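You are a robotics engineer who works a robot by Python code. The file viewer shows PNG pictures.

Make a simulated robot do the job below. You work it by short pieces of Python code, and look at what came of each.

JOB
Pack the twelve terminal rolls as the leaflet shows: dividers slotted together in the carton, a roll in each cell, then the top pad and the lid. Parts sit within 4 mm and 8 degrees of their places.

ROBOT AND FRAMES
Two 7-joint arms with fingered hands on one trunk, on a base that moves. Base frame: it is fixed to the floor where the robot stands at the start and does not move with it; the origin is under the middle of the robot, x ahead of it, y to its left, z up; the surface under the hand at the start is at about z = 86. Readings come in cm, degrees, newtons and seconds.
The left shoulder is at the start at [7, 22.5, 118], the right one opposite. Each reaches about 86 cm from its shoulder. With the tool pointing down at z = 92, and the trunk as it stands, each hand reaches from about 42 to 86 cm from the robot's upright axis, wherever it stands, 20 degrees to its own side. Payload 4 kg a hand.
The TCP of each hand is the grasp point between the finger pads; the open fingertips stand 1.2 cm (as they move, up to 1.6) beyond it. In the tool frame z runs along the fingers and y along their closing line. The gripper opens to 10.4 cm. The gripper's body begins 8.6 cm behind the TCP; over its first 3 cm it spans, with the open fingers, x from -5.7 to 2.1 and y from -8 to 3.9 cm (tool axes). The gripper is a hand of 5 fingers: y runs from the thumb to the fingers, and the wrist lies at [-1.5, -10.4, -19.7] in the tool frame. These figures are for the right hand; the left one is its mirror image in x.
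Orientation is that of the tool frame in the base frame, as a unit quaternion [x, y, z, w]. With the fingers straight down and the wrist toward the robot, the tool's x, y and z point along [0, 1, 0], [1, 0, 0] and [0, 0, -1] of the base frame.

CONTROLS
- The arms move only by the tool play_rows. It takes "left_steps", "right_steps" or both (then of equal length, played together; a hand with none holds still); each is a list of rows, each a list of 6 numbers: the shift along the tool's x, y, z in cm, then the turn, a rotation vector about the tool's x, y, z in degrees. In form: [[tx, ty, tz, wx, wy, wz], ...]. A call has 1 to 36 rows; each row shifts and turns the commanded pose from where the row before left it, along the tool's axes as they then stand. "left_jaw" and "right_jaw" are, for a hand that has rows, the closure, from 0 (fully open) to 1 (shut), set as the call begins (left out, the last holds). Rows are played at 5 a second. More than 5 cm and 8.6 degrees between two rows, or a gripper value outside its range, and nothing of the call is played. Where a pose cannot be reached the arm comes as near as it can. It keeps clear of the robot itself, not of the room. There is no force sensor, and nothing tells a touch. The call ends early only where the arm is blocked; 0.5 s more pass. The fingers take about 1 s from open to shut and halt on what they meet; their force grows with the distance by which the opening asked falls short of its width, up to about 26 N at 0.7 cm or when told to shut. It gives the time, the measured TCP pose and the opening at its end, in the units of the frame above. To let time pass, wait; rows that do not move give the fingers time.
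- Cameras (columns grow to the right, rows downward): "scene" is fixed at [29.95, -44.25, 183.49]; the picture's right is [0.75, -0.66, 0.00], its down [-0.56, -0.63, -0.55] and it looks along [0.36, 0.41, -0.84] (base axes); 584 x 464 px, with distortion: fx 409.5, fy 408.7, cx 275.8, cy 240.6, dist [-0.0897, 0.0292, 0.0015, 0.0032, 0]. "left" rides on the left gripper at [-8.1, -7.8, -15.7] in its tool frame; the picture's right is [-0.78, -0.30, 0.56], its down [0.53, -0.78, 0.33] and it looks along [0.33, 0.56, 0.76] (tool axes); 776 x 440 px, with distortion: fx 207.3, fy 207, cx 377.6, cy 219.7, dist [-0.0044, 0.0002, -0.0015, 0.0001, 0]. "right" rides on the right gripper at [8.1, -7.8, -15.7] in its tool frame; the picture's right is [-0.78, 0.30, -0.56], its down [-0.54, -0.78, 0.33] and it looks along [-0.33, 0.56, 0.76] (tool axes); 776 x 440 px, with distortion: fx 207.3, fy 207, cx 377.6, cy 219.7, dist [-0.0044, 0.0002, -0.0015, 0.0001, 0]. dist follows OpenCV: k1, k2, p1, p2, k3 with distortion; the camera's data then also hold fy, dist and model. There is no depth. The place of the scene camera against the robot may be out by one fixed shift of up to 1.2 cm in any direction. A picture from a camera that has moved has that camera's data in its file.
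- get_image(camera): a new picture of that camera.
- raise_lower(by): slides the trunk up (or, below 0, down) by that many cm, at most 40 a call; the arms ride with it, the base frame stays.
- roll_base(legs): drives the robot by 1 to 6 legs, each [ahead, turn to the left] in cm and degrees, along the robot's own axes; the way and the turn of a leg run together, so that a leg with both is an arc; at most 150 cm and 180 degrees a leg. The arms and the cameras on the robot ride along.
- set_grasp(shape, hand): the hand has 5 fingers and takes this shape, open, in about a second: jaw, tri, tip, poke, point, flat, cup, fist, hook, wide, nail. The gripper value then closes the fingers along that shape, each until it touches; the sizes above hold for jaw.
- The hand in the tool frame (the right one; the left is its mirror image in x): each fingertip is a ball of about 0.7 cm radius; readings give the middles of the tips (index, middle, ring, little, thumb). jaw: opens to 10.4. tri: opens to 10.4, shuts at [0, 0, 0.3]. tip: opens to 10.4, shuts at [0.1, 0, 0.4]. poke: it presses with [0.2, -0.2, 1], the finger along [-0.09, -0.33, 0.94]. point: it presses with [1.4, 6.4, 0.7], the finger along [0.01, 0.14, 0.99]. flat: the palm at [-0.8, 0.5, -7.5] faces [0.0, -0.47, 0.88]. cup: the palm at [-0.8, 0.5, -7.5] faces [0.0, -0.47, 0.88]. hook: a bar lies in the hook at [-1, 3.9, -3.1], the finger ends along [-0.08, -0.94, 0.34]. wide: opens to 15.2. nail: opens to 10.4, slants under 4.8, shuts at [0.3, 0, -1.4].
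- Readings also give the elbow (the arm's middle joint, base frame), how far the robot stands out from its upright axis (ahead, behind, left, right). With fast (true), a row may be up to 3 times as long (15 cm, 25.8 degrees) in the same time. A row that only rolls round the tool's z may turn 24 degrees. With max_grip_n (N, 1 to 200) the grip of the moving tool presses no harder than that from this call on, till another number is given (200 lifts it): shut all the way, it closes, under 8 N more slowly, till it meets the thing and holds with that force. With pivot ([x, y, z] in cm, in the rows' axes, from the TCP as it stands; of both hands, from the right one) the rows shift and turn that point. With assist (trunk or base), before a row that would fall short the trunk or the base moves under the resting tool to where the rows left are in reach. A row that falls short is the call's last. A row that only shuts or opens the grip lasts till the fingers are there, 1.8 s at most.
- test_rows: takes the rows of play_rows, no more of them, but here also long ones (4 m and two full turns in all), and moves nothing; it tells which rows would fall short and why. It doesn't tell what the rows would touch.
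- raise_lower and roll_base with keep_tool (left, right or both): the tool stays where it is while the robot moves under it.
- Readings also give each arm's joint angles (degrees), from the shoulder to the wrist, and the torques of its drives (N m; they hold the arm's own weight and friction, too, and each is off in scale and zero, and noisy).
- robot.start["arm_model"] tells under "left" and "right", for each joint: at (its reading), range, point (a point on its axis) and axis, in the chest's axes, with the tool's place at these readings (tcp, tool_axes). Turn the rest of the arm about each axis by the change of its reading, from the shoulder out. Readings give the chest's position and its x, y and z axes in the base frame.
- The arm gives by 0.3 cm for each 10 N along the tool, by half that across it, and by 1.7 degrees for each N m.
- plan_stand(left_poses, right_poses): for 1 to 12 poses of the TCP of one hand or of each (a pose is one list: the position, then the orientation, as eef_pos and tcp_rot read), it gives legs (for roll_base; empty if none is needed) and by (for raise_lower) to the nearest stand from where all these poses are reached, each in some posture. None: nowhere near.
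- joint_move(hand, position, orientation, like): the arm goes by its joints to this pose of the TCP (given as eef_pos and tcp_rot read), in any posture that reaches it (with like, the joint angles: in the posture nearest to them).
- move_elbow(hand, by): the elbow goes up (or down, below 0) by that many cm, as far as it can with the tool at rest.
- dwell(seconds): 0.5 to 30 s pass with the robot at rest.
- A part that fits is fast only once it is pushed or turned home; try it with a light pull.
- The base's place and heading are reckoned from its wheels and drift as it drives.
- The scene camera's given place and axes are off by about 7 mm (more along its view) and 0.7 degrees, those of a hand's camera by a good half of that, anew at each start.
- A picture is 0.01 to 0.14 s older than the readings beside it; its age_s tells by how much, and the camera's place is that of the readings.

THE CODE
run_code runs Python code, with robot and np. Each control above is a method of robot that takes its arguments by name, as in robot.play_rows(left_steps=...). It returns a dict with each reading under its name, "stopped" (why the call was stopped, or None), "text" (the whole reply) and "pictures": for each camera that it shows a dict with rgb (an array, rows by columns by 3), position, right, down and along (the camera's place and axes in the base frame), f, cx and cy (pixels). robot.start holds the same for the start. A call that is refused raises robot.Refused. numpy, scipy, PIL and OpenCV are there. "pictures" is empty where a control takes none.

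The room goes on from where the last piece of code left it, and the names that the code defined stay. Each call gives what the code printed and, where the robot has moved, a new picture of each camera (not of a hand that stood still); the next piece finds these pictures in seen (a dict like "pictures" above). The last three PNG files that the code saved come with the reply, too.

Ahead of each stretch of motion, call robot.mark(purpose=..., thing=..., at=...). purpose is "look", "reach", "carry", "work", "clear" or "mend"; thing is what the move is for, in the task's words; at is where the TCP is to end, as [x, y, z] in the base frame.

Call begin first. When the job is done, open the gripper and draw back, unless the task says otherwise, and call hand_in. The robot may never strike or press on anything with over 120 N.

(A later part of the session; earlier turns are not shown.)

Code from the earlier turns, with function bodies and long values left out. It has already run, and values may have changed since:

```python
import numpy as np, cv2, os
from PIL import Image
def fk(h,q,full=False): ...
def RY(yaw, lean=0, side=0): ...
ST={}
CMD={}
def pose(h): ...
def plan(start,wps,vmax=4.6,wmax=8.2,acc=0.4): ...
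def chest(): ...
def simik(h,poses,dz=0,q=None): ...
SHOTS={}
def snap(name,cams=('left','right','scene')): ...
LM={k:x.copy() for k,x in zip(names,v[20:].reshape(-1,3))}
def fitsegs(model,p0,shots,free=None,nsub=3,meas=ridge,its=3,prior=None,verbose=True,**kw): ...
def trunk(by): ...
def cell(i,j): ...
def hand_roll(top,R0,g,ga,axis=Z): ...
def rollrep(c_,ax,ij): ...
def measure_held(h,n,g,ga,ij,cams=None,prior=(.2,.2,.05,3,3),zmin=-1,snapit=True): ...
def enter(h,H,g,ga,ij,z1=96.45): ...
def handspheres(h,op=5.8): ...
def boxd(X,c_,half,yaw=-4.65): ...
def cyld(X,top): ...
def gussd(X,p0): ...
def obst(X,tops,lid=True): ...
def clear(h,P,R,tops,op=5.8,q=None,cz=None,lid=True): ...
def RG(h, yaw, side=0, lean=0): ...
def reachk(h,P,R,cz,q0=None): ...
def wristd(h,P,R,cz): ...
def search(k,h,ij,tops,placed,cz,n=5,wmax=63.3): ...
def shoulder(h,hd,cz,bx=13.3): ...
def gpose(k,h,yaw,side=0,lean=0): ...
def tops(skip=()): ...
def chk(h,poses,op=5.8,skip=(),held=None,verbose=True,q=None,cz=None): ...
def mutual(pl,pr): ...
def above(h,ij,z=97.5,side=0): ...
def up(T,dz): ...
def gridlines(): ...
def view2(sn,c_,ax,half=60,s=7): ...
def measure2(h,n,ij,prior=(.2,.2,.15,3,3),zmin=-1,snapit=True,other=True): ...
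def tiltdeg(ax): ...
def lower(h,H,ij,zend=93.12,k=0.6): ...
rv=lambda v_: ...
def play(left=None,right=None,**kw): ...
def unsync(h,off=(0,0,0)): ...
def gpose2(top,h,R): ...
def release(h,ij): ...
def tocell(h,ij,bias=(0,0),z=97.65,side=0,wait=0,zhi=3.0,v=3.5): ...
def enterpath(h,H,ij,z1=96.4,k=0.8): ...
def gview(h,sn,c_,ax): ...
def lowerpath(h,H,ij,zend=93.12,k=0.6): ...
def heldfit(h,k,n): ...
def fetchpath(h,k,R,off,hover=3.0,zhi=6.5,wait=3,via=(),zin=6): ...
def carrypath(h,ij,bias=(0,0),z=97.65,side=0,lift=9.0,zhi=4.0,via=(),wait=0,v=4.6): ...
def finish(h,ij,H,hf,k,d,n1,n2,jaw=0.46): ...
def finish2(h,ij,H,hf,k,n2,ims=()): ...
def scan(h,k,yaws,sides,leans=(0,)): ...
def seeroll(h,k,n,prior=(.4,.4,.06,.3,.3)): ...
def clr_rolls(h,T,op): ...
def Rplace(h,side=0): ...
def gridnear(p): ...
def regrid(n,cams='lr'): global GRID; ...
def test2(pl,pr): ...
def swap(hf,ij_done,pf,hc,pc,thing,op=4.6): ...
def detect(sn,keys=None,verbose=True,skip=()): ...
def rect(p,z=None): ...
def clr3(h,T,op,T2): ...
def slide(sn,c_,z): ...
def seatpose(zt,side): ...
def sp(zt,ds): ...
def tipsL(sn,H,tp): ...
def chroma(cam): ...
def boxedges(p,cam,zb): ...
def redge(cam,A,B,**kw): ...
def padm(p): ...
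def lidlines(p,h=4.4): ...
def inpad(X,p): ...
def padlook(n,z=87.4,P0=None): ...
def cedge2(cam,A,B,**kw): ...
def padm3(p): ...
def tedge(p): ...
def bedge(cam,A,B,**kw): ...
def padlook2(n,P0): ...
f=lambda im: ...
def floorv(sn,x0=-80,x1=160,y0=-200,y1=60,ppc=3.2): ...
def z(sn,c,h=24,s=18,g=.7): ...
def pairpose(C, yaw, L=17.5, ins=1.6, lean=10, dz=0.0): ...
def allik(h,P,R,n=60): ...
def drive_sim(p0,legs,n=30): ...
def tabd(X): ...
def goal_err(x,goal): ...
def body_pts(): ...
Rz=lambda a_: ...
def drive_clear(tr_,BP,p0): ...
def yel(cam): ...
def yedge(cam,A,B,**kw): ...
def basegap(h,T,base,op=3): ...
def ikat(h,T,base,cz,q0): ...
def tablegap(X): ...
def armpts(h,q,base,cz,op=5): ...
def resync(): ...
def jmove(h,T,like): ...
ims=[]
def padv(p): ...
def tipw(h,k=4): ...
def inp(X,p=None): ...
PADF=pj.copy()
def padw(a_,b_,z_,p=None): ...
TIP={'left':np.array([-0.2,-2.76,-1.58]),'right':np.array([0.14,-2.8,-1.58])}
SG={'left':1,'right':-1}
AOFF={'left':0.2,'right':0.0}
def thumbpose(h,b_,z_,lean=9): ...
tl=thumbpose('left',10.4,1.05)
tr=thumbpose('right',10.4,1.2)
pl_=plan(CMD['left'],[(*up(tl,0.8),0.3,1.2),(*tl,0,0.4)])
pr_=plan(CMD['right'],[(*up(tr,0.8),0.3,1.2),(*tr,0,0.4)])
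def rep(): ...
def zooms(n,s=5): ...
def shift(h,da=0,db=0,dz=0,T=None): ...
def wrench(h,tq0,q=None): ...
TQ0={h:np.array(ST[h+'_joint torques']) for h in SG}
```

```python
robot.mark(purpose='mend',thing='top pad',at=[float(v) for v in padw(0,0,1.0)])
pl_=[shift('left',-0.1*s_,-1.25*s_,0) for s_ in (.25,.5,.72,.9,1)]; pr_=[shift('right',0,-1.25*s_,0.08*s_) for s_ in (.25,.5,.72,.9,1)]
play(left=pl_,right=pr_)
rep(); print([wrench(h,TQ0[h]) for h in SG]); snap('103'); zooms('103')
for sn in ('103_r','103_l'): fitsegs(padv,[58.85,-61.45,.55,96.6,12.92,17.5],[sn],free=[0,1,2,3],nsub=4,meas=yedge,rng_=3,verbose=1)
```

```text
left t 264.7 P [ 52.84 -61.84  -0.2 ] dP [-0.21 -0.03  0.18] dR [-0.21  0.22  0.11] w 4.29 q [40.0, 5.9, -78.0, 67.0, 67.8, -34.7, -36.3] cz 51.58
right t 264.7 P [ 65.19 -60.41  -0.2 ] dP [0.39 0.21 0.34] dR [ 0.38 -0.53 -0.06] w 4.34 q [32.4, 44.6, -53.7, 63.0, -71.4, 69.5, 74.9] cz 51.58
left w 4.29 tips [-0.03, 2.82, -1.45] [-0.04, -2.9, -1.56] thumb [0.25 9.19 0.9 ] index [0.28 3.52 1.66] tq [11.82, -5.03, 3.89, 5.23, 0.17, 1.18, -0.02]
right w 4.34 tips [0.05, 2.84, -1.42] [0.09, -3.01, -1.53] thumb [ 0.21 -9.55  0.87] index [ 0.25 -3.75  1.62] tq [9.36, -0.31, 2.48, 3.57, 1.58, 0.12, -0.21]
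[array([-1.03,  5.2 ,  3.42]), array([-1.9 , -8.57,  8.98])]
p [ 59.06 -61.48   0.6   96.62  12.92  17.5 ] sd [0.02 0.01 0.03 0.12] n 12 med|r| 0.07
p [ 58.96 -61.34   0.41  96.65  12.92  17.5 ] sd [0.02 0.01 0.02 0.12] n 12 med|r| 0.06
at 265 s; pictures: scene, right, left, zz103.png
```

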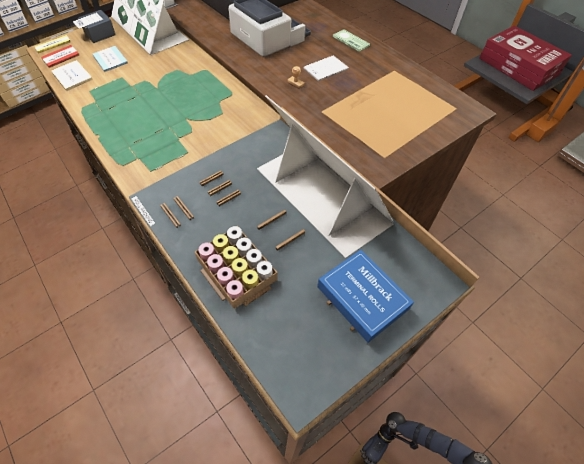

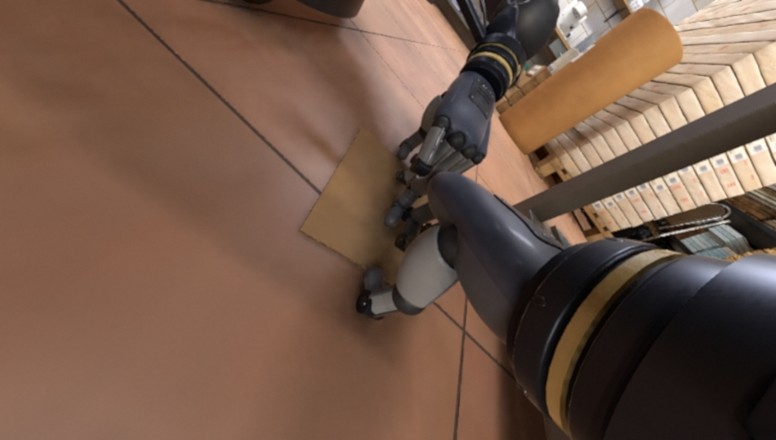

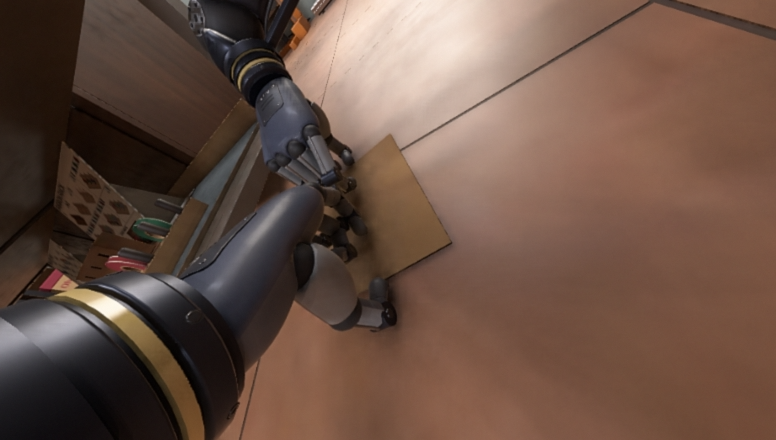

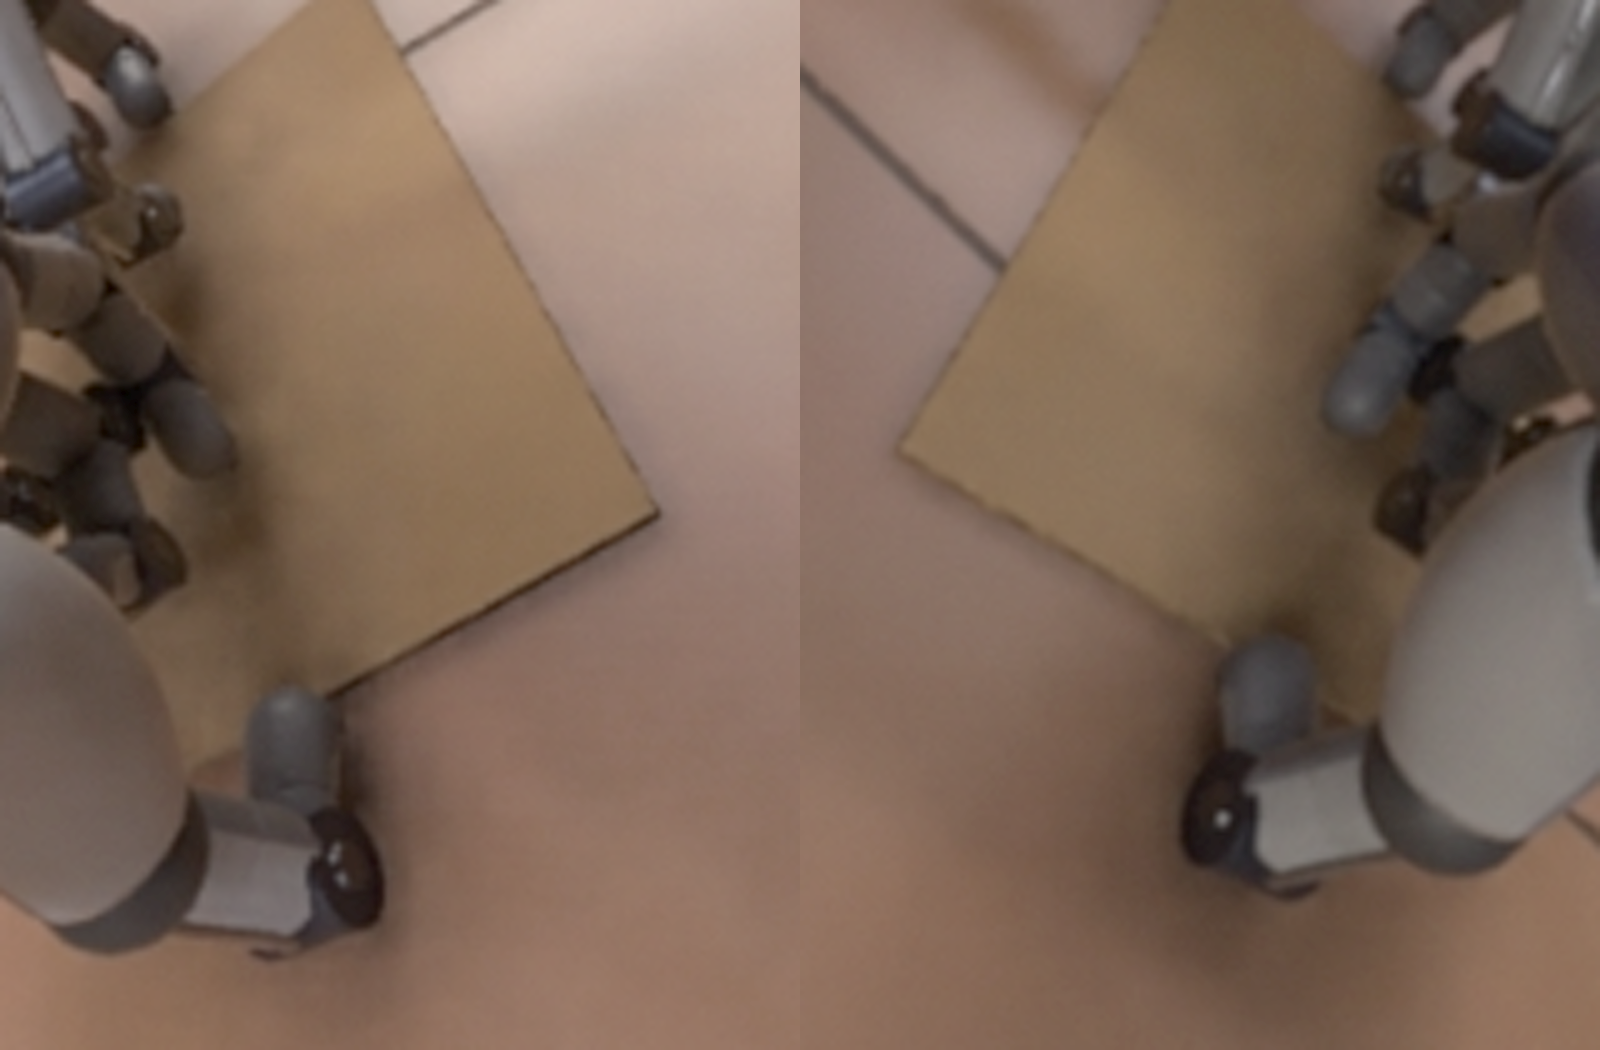

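```python
zs=[0.05,0.15,0.3,0.6,1.2,1.9,2.5]
pl_=[shift('left',0,-0.05,z_) for z_ in zs]; pr_=[shift('right',0,-0.05,z_+0.1) for z_ in zs]
play(left=pl_,right=pr_)
rep(); print([wrench(h,TQ0[h]) for h in SG]); snap('104'); zooms('104')
for sn in ('104_r','104_l'): fitsegs(padv,[58.95,-61.45,2.8,96.6,12.92,17.5],[sn],free=[0,1,2,3],nsub=4,meas=yedge,rng_=5,verbose=1)
```

```text
left t 266.5 P [ 52.69 -61.83   1.9 ] dP [-0.41 -0.02 -0.22] dR [-0.15  0.3   0.28] w 4.24 q [41.2, 7.5, -77.5, 71.7, 65.2, -37.1, -31.7] cz 51.58
right t 266.5 P [ 65.29 -60.49   1.95] dP [ 0.54  0.14 -0.11] dR [ 0.18 -0.05 -0.13] w 4.25 q [32.5, 47.3, -53.3, 67.8, -70.8, 70.0, 77.9] cz 51.58
left w 4.24 tips [-0.03, 2.82, -1.45] [-0.21, -2.93, -1.5] thumb [0.1  9.36 2.94] index [0.31 3.67 3.76] tq [12.73, -8.71, 5.43, 7.24, 0.92, 2.2, 0.05]
right w 4.25 tips [0.05, 2.84, -1.42] [0.19, -2.89, -1.54] thumb [ 0.02 -9.53  3.02] index [ 0.17 -3.85  3.79] tq [12.66, 1.36, 4.29, 5.45, 2.4, 0.58, -0.05]
[array([-0.62, 10.29,  0.46]), array([ 0.43, -8.09, -2.27])]
p [ 58.95 -61.87   2.6   95.17  12.92  17.5 ] sd [0.03 0.01 0.03 0.12] n 12 med|r| 0.13
p [ 58.68 -61.58   2.75  95.38  12.92  17.5 ] sd [0.02 0.01 0.02 0.17] n 12 med|r| 0.05
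at 267 s; pictures: scene, right, left, zz104.png
```

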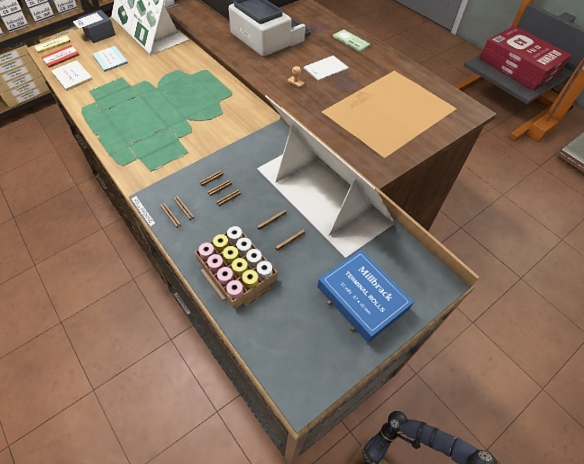

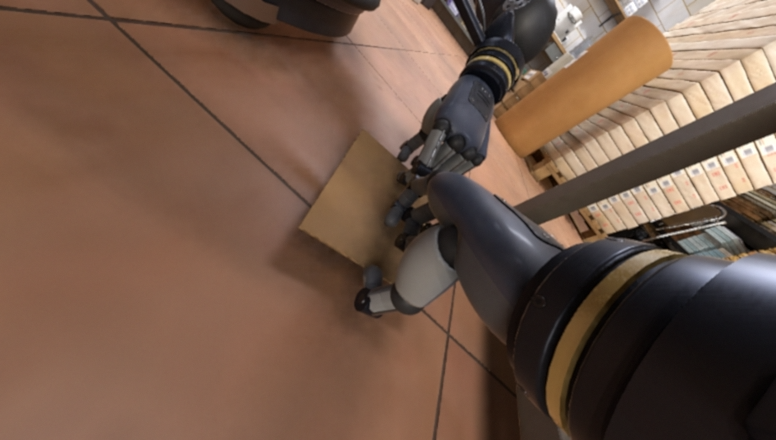

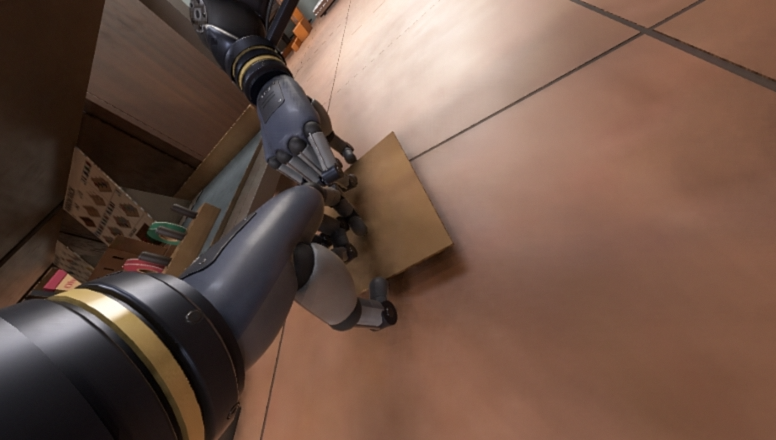

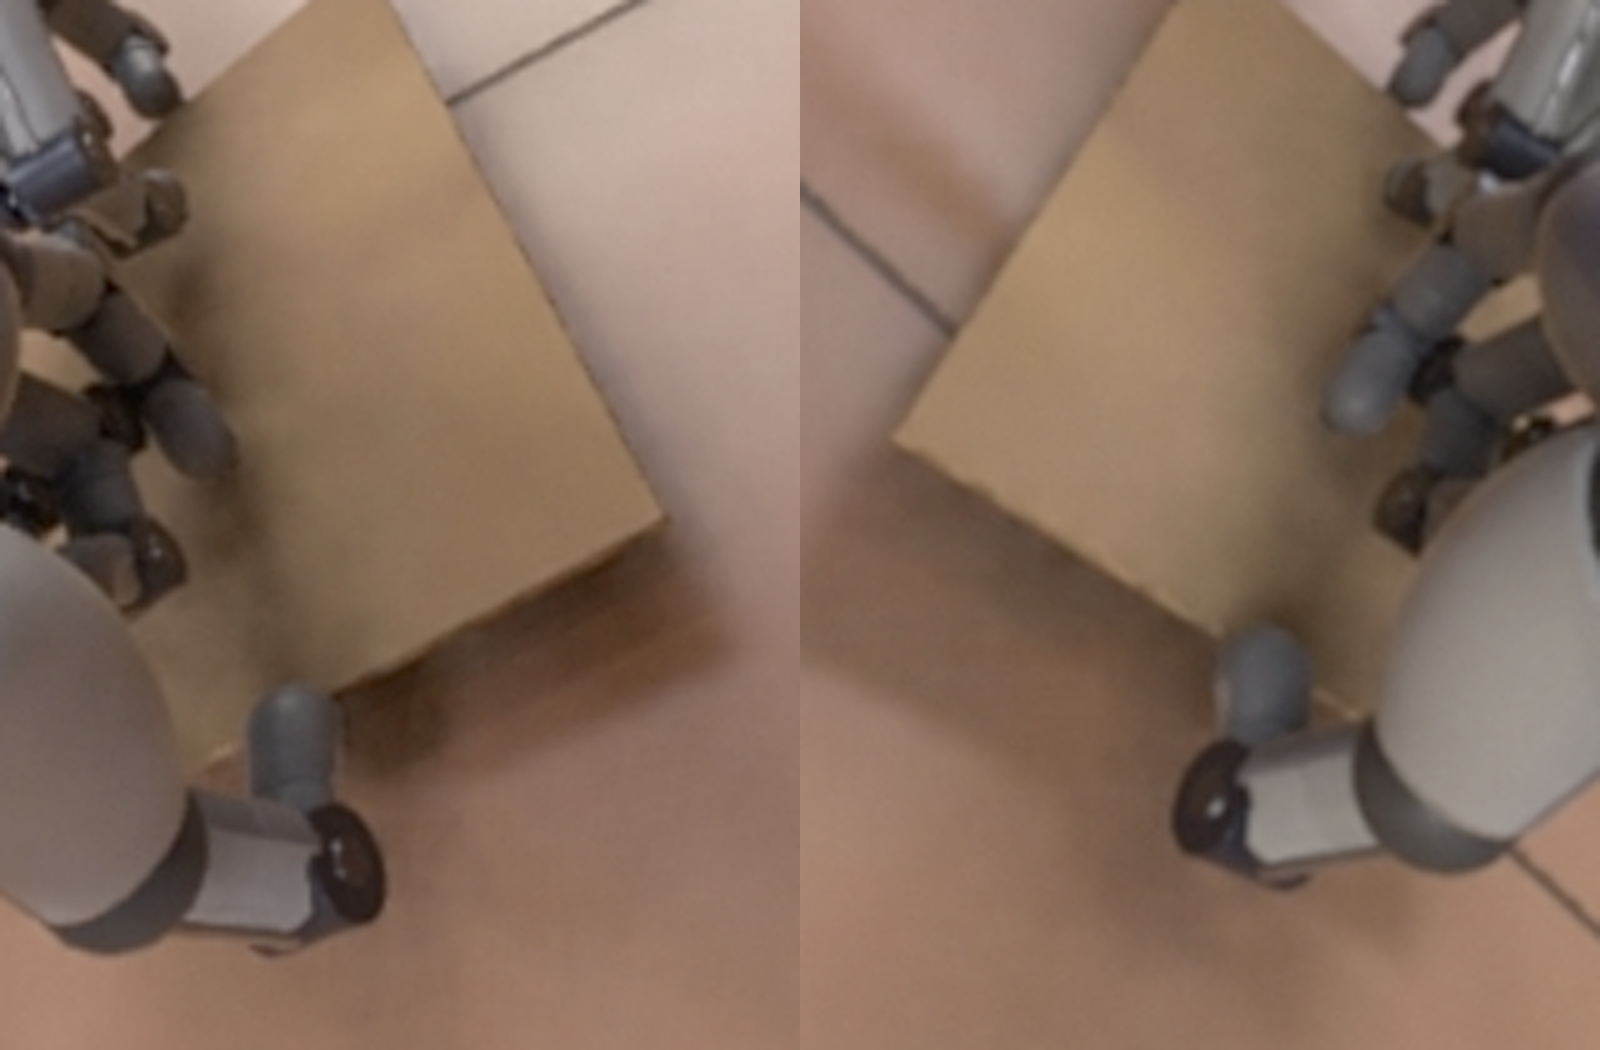

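```python
def padR(p): return Rz(p[3])@rv([0,p[4],0])@rv([p[5],0,0])
def padv6(p,f0=.55):
    R=padR(p); C=[np.array(p[:3])+R@np.array([sa*6.46,sb*8.75,0]) for sa,sb in ((1,1),(1,-1),(-1,-1),(-1,1))]; mixp=lambda A,B,s:A+(B-A)*s
    return [(mixp(C[1],C[2],f0),C[2]),(mixp(C[2],C[3],.03),mixp(C[2],C[3],.97)),(C[3],mixp(C[3],C[0],1-f0))]
P6=fitsegs(padv6,[58.8,-61.7,2.68,95.3,0,0],['104_r','104_l'],nsub=5,meas=yedge,rng_=3,verbose=2)
for sn in ('104_r','104_l','103_r','103_l'): fitsegs(padv6,P6 if sn[2]=='4' else [59,-61.4,.5,96.6,0,0],[sn],nsub=5,meas=yedge,rng_=3)
def squeeze():
    d_=tipw('left')-tipw('right'); c_=(CMD['left'][0]-CMD['right'][0]); m_=pose('left')[0]-pose('right')[0]
    print('thumb distance',round(np.linalg.norm(d_),2),'TCP distance',round(np.linalg.norm(m_),2),'cmd',round(np.linalg.norm(c_),2),'tq',ST['left_joint torques'],ST['right_joint torques'])
squeeze()
robot.mark(purpose='carry',thing='top pad',at=[58.0,2.9,94.0])
trunk(13); squeeze(); snap('105'); zooms('105')
```

```text
p [ 58.81 -61.54   2.61  95.36  -0.13  -0.45] sd [0.02 0.01 0.03 0.15 0.42 0.07] n 28 med|r| 0.18
  104_r [(0, 1.67), (0, 2.02), (0, 2.45), (0, 1.23), (0, 1.42), (1, 3.07), (1, 3.06), (1, 2.67), (2, 0.42), (2, 0.13), (2, -0.04), (2, -0.16), (2, 0.23)]
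  104_l [(0, -0.06), (0, 0.18), (0, 0.06), (0, 0.01), (0, 0.13), (1, -0.39), (1, -0.01), (1, 0.11), (1, 0.06), (1, -0.1), (2, 0.18), (2, 0.71), (2, 0.16), (2, -0.31), (2, 0.03)]
p [ 58.97 -61.87   2.58  95.21   0.64  -0.01] sd [ 3.34  0.11  3.61  0.79  0.97 11.92] n 15 med|r| 0.16
p [ 57.9  -61.75   3.65  95.92  -0.19   3.02] sd [2.31 0.57 2.84 1.1  0.89 9.64] n 14 med|r| 0.09
p [ 61.44 -61.45   3.17  95.95  -0.34  -8.24] sd [2.49 0.05 2.67 0.61 0.85 8.07] n 15 med|r| 0.06
p [ 57.96 -61.6    1.65  97.07  -0.77   4.09] sd [1.65 0.42 1.98 0.63 0.71 6.49] n 15 med|r| 0.04
thumb distance 18.89 TCP distance 12.67 cmd 11.72 tq [12.73, -8.71, 5.43, 7.24, 0.92, 2.2, 0.05] [12.66, 1.36, 4.29, 5.45, 2.4, 0.58, -0.05]
left t 268.7 P [ 52.69 -61.81  14.88] dP [-0.41 -0.   -0.24] dR [-0.13  0.3   0.12] w 4.29 q [41.8, 7.7, -78.3, 71.9, 65.6, -36.7, -31.2] cz 64.64
right t 268.7 P [ 65.26 -60.54  14.9 ] dP [ 0.51  0.09 -0.16] dR [ 0.19 -0.05 -0.05] w 4.34 q [32.2, 47.3, -52.5, 68.1, -71.1, 70.4, 78.1] cz 64.64
thumb distance 18.82 TCP distance 12.63 cmd 11.72 tq [12.7, -9.01, 5.35, 7.02, 0.83, 2.11, 0.08] [12.51, 1.47, 4.67, 5.66, 2.27, 0.51, 0.05]
at 269 s; pictures: scene, right, left, zz105.png
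```

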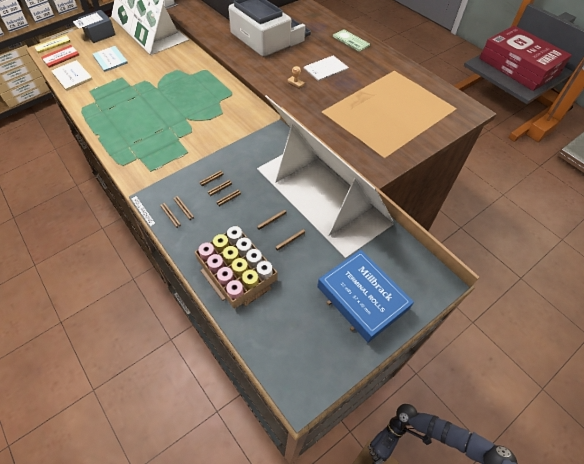

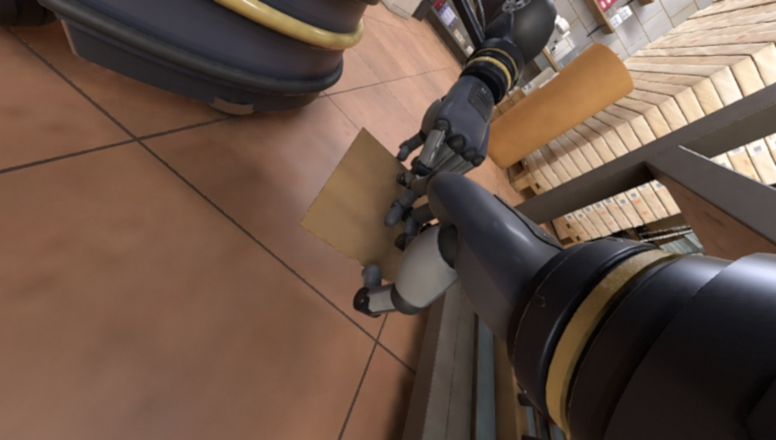

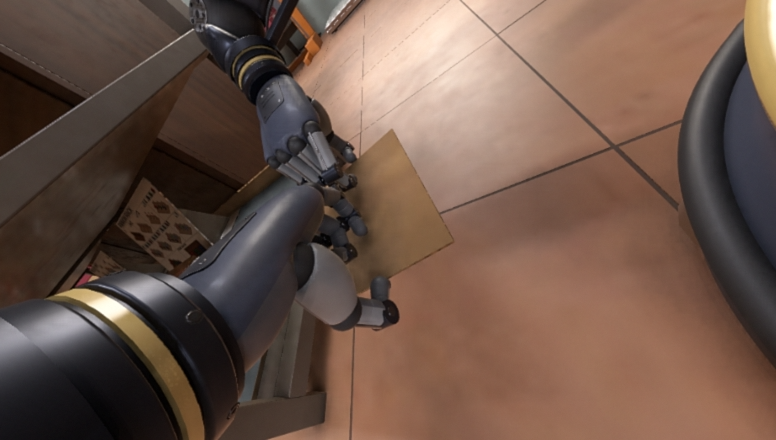

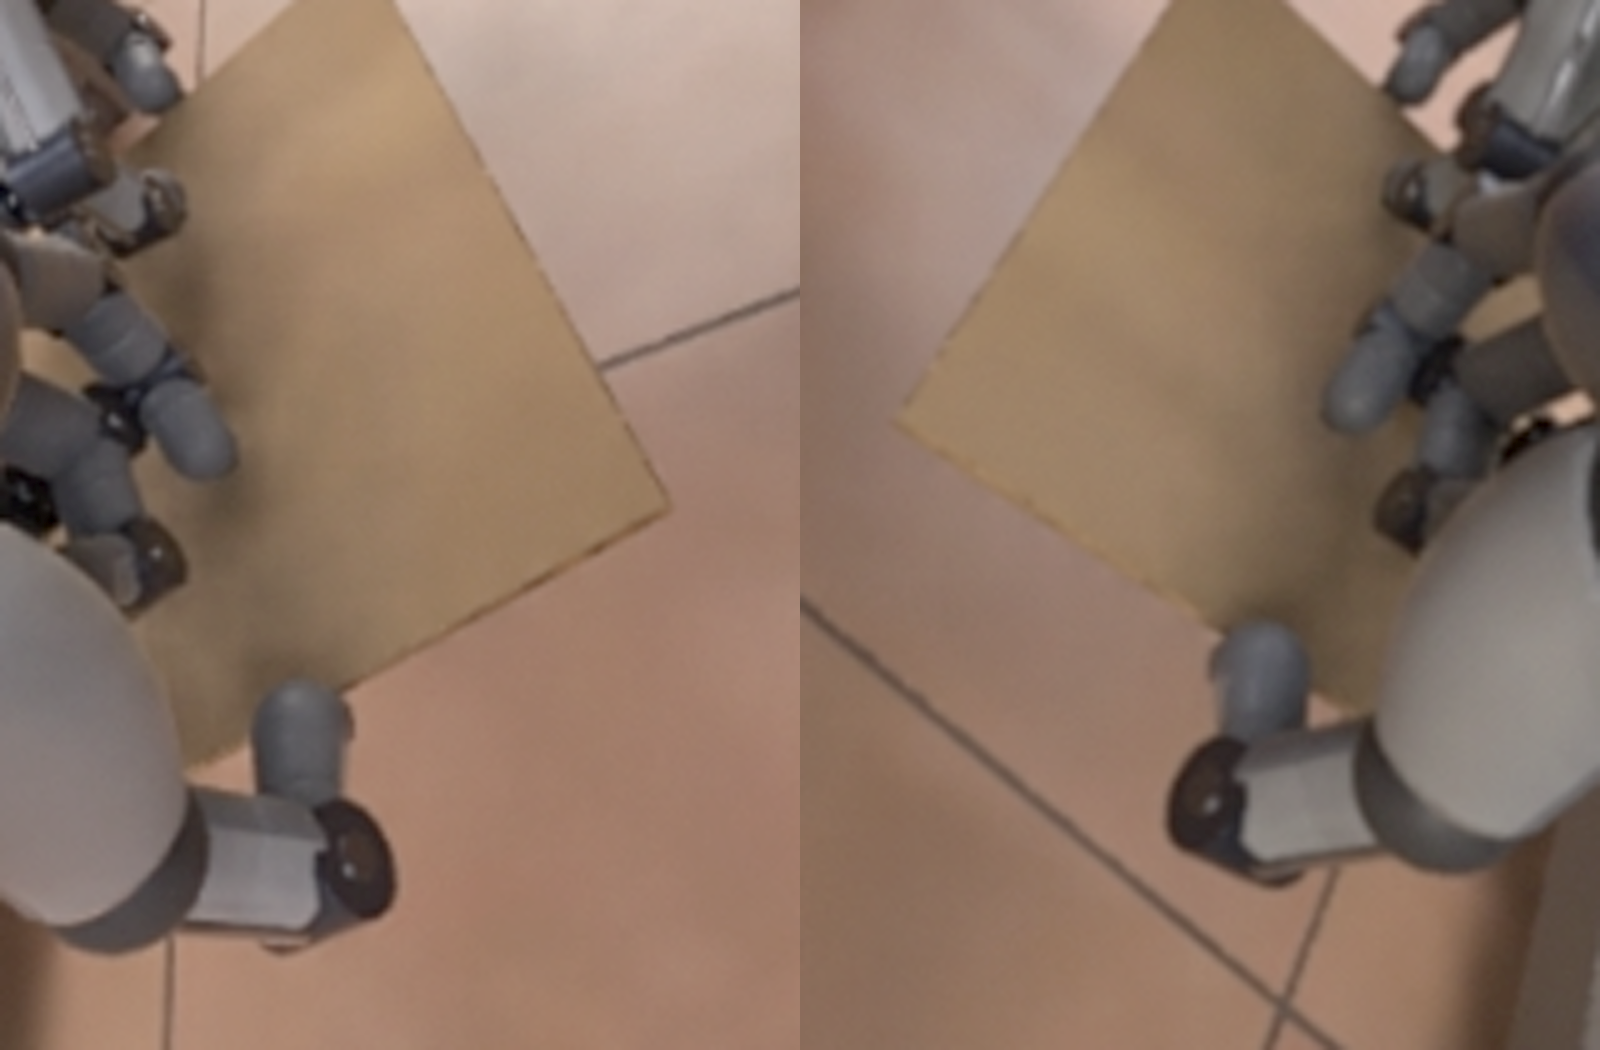

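```python
rep()
P6b=fitsegs(padv6,P6+[0,0,13,0,0,0],['105_r','105_l'],nsub=5,meas=yedge,rng_=3,verbose=2)
snap('105b',cams=('left','right')); print(ST['t'], robot.get_image(camera='left')['t'])
ims=[]
for n in ('102','103','104','105','105b'):
    A=cv2.resize(SHOTS[n+'_r']['rgb'][250:325,345:400],None,fx=6,fy=6,interpolation=cv2.INTER_CUBIC); B=cv2.resize(SHOTS[n+'_l']['rgb'][262:337,352:407],None,fx=6,fy=6,interpolation=cv2.INTER_CUBIC)
    im=(255*(np.vstack([B,A])/255.)**0.7).astype(np.uint8); im[::30,::30]=(0,255,255); ims.append(im)
Image.fromarray(np.hstack(ims)).save('thumbs105.png')
```

```text
left w 4.29 tips [-0.03, 2.82, -1.45] [-0.3, -2.89, -1.53] thumb [ 0.04  9.32 15.96] index [ 0.32  3.66 16.74] tq [12.7, -9.01, 5.35, 7.02, 0.83, 2.11, 0.08]
right w 4.34 tips [0.05, 2.84, -1.42] [0.3, -2.91, -1.46] thumb [-0.13 -9.5  15.89] index [ 0.12 -3.82 16.74] tq [12.51, 1.47, 4.67, 5.66, 2.27, 0.51, 0.05]
p [ 58.7  -61.7   15.62  95.31   2.1   -0.35] sd [0.01 0.01 0.02 0.15 0.31 0.07] n 30 med|r| 0.13
  105_r [(0, -0.16), (0, -0.02), (0, -0.17), (0, -0.07), (0, -0.18), (1, 0.38), (1, 0.13), (1, 0.05), (1, -0.16), (1, -0.16), (2, -0.1), (2, -0.19), (2, -0.23), (2, -0.09), (2, 0.03)]
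  105_l [(0, -0.44), (0, -0.21), (0, -0.06), (0, -0.09), (0, -0.09), (1, -0.45), (1, -0.28), (1, -0.12), (1, 0.02), (1, 0.33), (2, -0.19), (2, -0.02), (2, -0.13), (2, -0.13), (2, -0.1)]
Traceback (most recent call last):
  File "code167", line 3, in <module>
    snap('105b',cams=('left','right')); print(ST['t'], robot.get_image(camera='left')['t'])
                                                       ~~~~~~~~~~~~~~~~~~~~~~~~~~~~~~^^^^^
KeyError: 't'
at 269 s; pictures: none, as the robot has not moved
```

```python
ims=[]
for n in ('102','103','104','105','105b'):
    A=cv2.resize(SHOTS[n+'_r']['rgb'][250:325,345:400],None,fx=6,fy=6,interpolation=cv2.INTER_CUBIC); B=cv2.resize(SHOTS[n+'_l']['rgb'][262:337,352:407],None,fx=6,fy=6,interpolation=cv2.INTER_CUBIC)
    im=(255*(np.vstack([B,A])/255.)**0.7).astype(np.uint8); im[::30,::30]=(0,255,255); ims.append(im)
Image.fromarray(np.hstack(ims)).save('thumbs105.png')
fitsegs(padv6,P6b,['105b_r','105b_l'],nsub=5,meas=yedge,rng_=3)
fitsegs(padv6,[58.8,-61.7,2.62,95.3,1,-.4],['104_r','104_l'],nsub=5,meas=yedge,rng_=4,verbose=2)
fitsegs(padv6,[59,-61.4,.5,96.6,0,0],['103_r','103_l'],nsub=5,meas=yedge,rng_=3)
```

```text
p [ 58.7  -61.71  15.6   95.3    2.14  -0.39] sd [0.01 0.01 0.02 0.14 0.3  0.06] n 30 med|r| 0.11
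p [ 58.81 -61.55   2.61  95.34  -0.11  -0.45] sd [0.02 0.01 0.03 0.15 0.42 0.07] n 29 med|r| 0.18
  104_r [(0, 1.68), (0, 2.02), (0, 2.46), (0, 1.24), (0, 1.45), (1, 3.93), (1, 3.3), (1, 3.3), (1, 2.72), (2, 0.41), (2, 0.13), (2, -0.05), (2, -0.15), (2, 0.24)]
  104_l [(0, -0.06), (0, 0.18), (0, 0.06), (0, 0.01), (0, 0.13), (1, -0.42), (1, -0.03), (1, 0.1), (1, 0.05), (1, -0.09), (2, 0.17), (2, 0.71), (2, 0.16), (2, -0.31), (2, 0.03)]
p [ 58.92 -61.37   0.45  96.59   0.25   0.34] sd [0.01 0.01 0.03 0.13 0.39 0.07] n 30 med|r| 0.13
at 269 s; pictures: thumbs105.png
```

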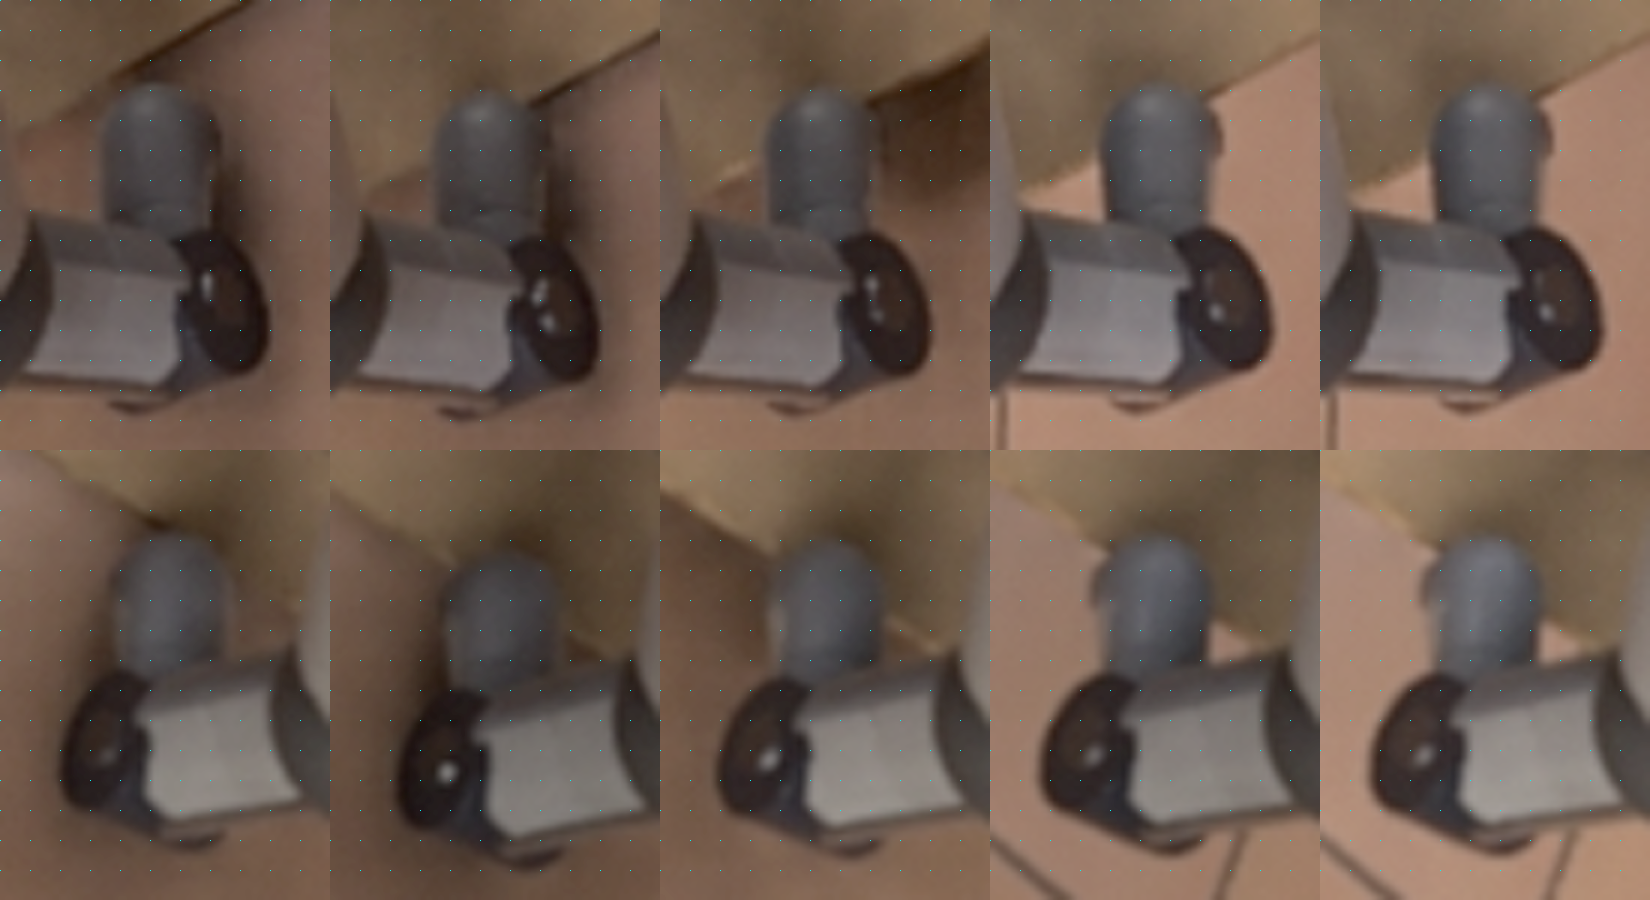

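```python
def pairpath(T0,wps,**kw):
    ps=plan(T0,wps,**kw); rel={h:(T0[1].T@(CMD[h][0]-T0[0]),T0[1].T@CMD[h][1]) for h in SG}
    return [[(P+R@rel[h][0],R@rel[h][1]) for P,R in ps] for h in ('left','right')]
o_,Rc_=chest(); hd=np.degrees(np.arctan2(Rc_[1,0],Rc_[0,0]))
T0=(P6b[:3].copy(),Rz(P6b[3])); tgt=o_*[1,1,0]+Rz(hd)@np.array([44.5,16.0,0])+[0,0,P6b[2]+6]
pl_,pr_=pairpath(T0,[(tgt,Rz(hd+1.5),0,2.4)],acc=0.12)
print(len(pl_),test2(pl_,pr_)[:200]); print(simik('left',pl_),simik('right',pr_))
bs=ST['robot x, y, heading']; print('base gap',min(basegap('left',T,bs) for T in pl_),min(basegap('right',T,bs) for T in pr_))
for h,pp in (('left',pl_),('right',pr_)):
    s_=handspheres(h,4.3); print(h,'table',min((tablegap(P+s_[:,:3]@R.T)-s_[:,3]).min() for P,R in pp))
```

```text
19 every row is in reach
left fingertips at the last pose, as now bent (base frame): [[18.8, -60.5, 22.9], [15.1, -59.7, 25.7], [14.6, -58.1, 26.5], [14.4, -57.0, 27.1], [13.1, -60.9, 22.1]]
right finger
(array([ 37.42,  55.99, -62.8 ,  90.1 , 110.05, -53.15, -79.05]), np.float64(0.01), np.float64(32.0)) (array([  43.11,   14.37,  -68.45,   80.35, -103.94,   51.98,  133.6 ]), np.float64(0.01), np.float64(37.4))
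base gap 8.768558355632965 14.75267959932097
left table 14.64888250883295
right table 9.33277552616066
at 269 s; pictures: scene
```

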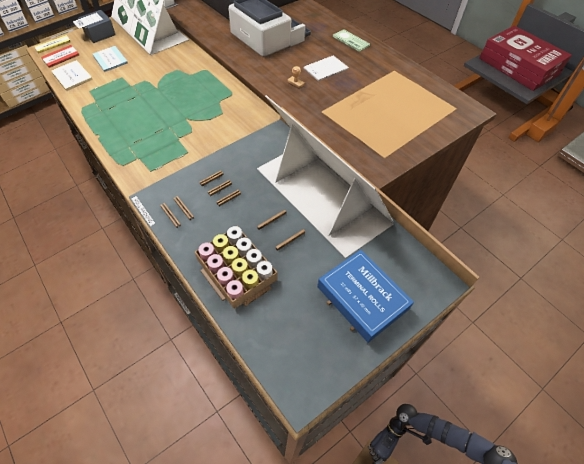

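```python
play(left=pl_,right=pr_); squeeze(); print(ST['left_fingertips'][4],ST['right_fingertips'][4]); snap('106'); zooms('106')
P6c=fitsegs(padv6,np.r_[tgt,hd+1.5,2,-.4],['106_r','106_l'],nsub=5,meas=yedge,rng_=4,verbose=2); print(tgt,hd+1.5)
```

```text
left t 272.9 P [ 15.84 -60.38  20.84] dP [-0.41  0.14 -0.28] dR [-0.08  0.48  0.24] w 4.29 q [37.2, 56.6, -62.6, 90.6, 109.7, -53.1, -78.5] cz 64.59
right t 272.9 P [ 28.42 -60.37  20.81] dP [ 0.46 -0.04 -0.25] dR [ 0.29 -0.4  -0.1 ] w 4.34 q [42.9, 15.2, -68.7, 81.4, -104.5, 51.8, 134.1] cz 64.59
thumb distance 18.76 TCP distance 12.58 cmd 11.72 tq [9.73, 2.26, 5.91, 5.98, 1.88, 0.55, 0.14] [15.26, -8.62, 4.84, 6.26, 1.34, -2.04, -0.01]
[-0.3, -2.89, -1.53] [0.3, -2.91, -1.46]
p [ 21.86 -61.03  21.64  91.13  -0.14   0.42] sd [0.01 0.01 0.04 0.09 0.51 0.12] n 30 med|r| 0.2
  106_r [(0, -0.31), (0, -0.28), (0, -0.12), (0, -0.26), (0, -0.17), (1, 0.04), (1, 0.19), (1, 0.23), (1, 0.14), (1, 0.03), (2, -0.1), (2, -0.41), (2, -0.29), (2, -0.16), (2, -0.15)]
  106_l [(0, -0.72), (0, -0.2), (0, -0.33), (0, -0.31), (0, -0.39), (1, -0.48), (1, -0.29), (1, -0.1), (1, -0.0), (1, -0.11), (2, -0.25), (2, -0.17), (2, -0.12), (2, -0.2), (2, -0.29)]
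[ 21.84 -60.89  21.62] 90.47430996837362
at 273 s; pictures: scene, right, left, zz106.png
```

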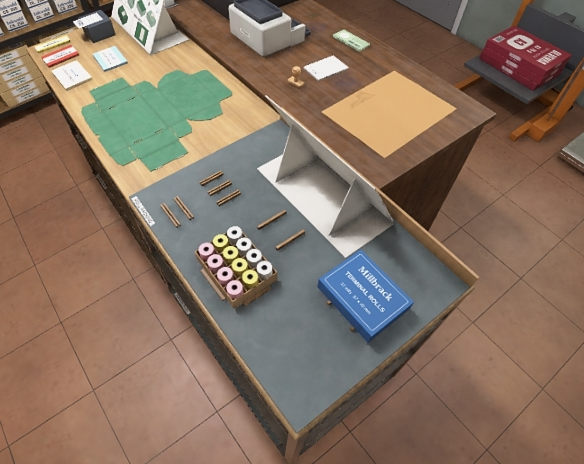

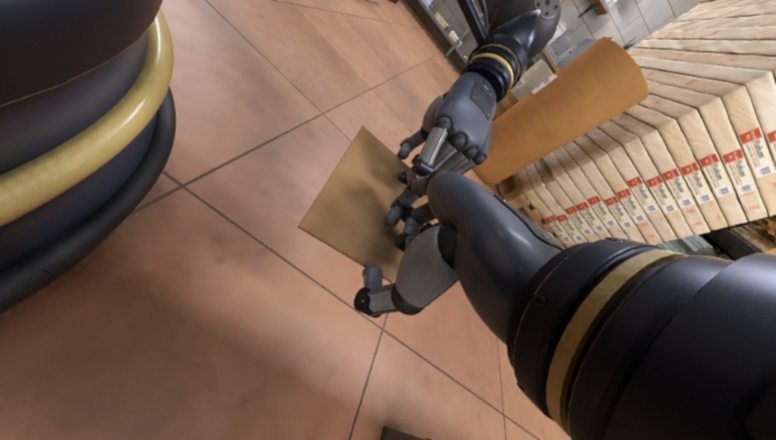

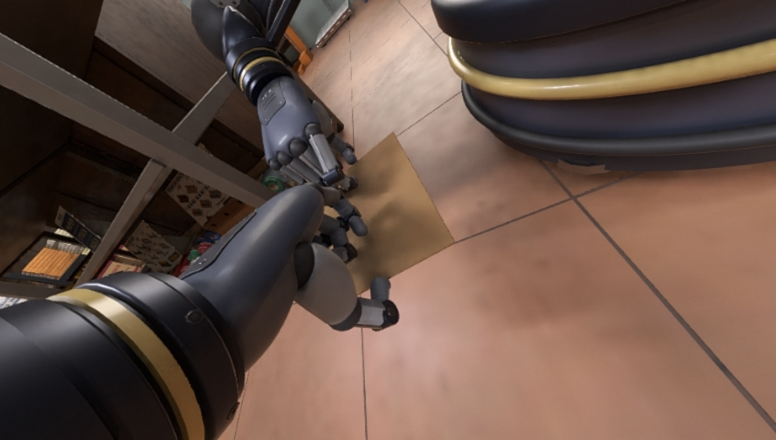

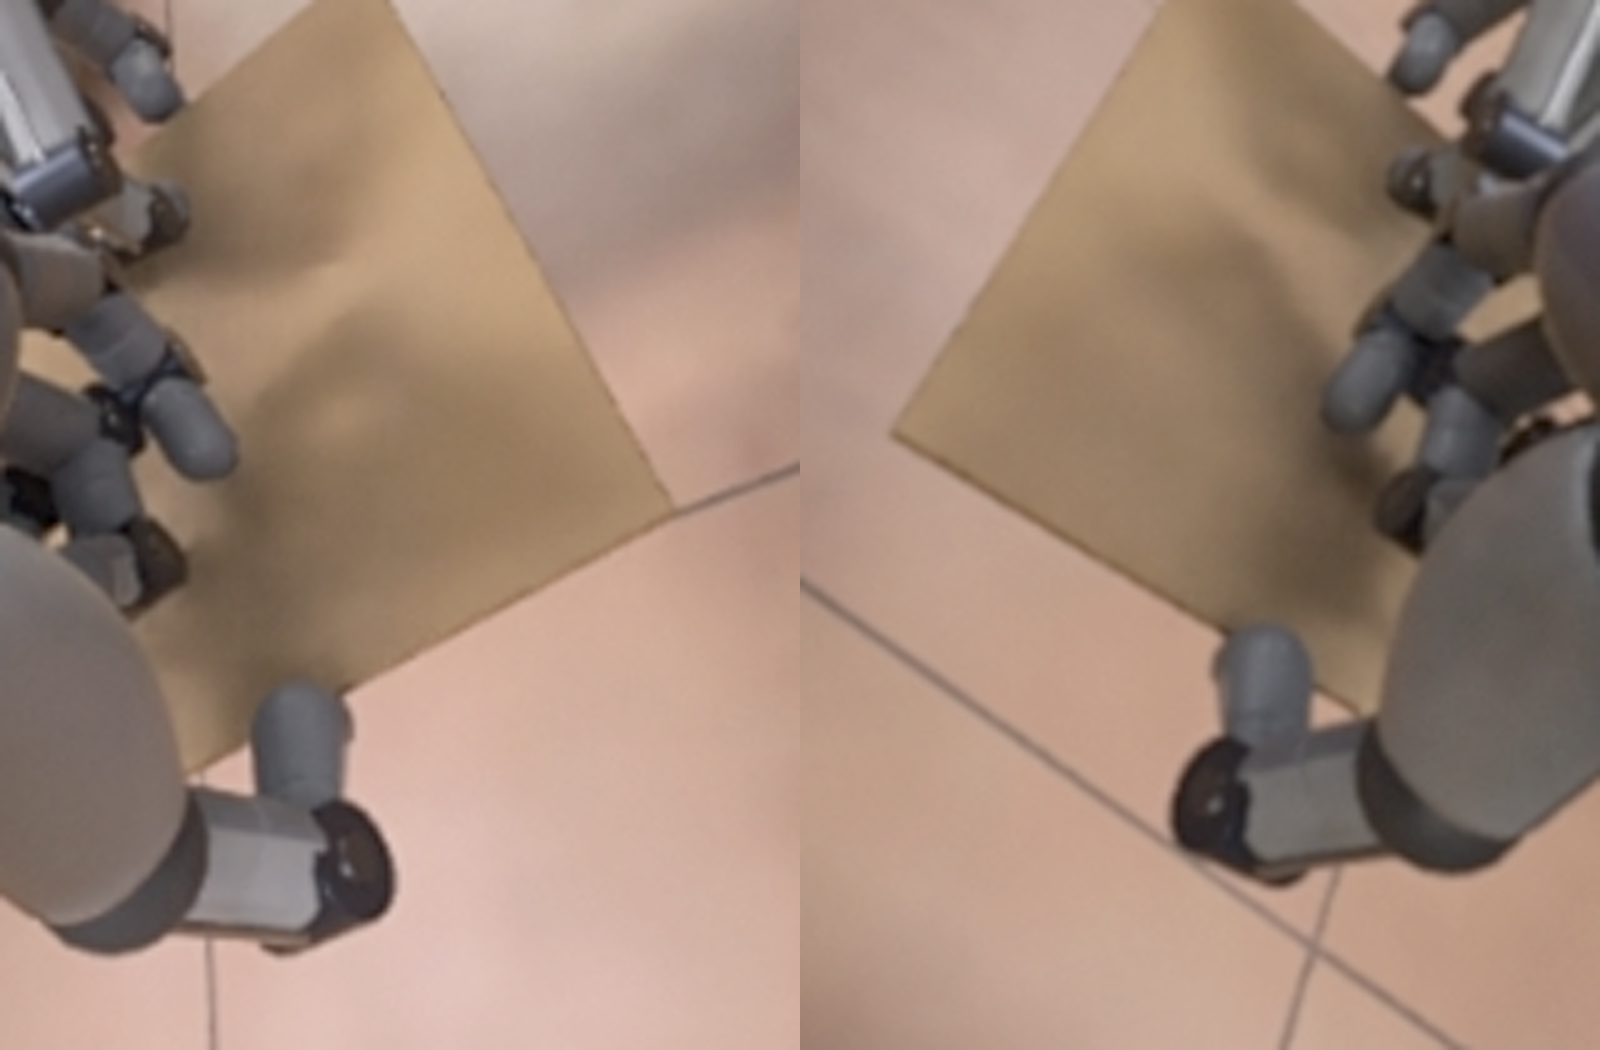

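```python
trunk(40); squeeze(); print(ST['trunk travel left (down, up)'])
trunk(39.0); squeeze(); print(ST['trunk travel left (down, up)'],ST['left_fingertips'][4],ST['right_fingertips'][4]); snap('107')
print(list(LM.keys()))
```

```text
left t 278.2 P [ 15.85 -60.45  60.87] dP [-0.4   0.07 -0.25] dR [-0.08  0.48  0.24] w 4.29 q [37.2, 56.4, -62.7, 90.2, 109.7, -53.1, -78.8] cz 104.47
right t 278.2 P [ 28.34 -60.32  60.82] dP [ 0.38  0.01 -0.24] dR [ 0.37 -0.15 -0.11] w 4.35 q [42.7, 15.1, -68.5, 81.3, -104.6, 51.7, 133.9] cz 104.47
thumb distance 18.67 TCP distance 12.49 cmd 11.72 tq [10.05, 2.46, 5.74, 5.9, 1.82, 0.62, 0.13] [14.93, -7.86, 5.24, 6.53, 1.28, -1.84, 0.02]
[-54.0, 40.0]
left t 283.6 P [ 15.76 -60.43  99.79] dP [-0.49  0.09 -0.33] dR [-0.24  0.48  0.23] w 4.26 q [37.1, 56.5, -62.3, 90.5, 109.4, -53.5, -78.4] cz 143.35
right t 283.6 P [ 28.35 -60.3   99.78] dP [ 0.39  0.03 -0.28] dR [ 0.37 -0.32 -0.11] w 4.34 q [42.8, 15.1, -68.4, 81.6, -104.7, 52.0, 134.3] cz 143.35
thumb distance 18.77 TCP distance 12.59 cmd 11.72 tq [10.63, 2.56, 6.01, 6.51, 2.01, 0.59, 0.1] [15.58, -7.82, 5.22, 6.97, 1.46, -1.95, -0.05]
[-93.0, 1.0] [-0.3, -2.89, -1.53] [0.3, -2.91, -1.46]
['white1', 'pink2', 'pink1', 'yel_mid', 'yel_near', 'whiteL', 'yelL', 'pinkL', 'pinkR', 'yelR', 'whiteR', 'cart_FL', 'cart_FR', 'cart_NR', 'cart_NL', 'stand_baseL', 'stand_baseR', 'stand_topL', 'stand_topR', 'stand_botR', 'pad_FL', 'pad_NL', 'pad_FR', 'lid_FL', 'lid_NL', 'lid_NR', 'whiteR2', 'c01', 'c02', 'c00', 'c03', 'c10', 'c13', 'c12', 'c11', 'c22', 'c20', 'c21', 'c23']
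at 284 s; pictures: scene, right, left
```

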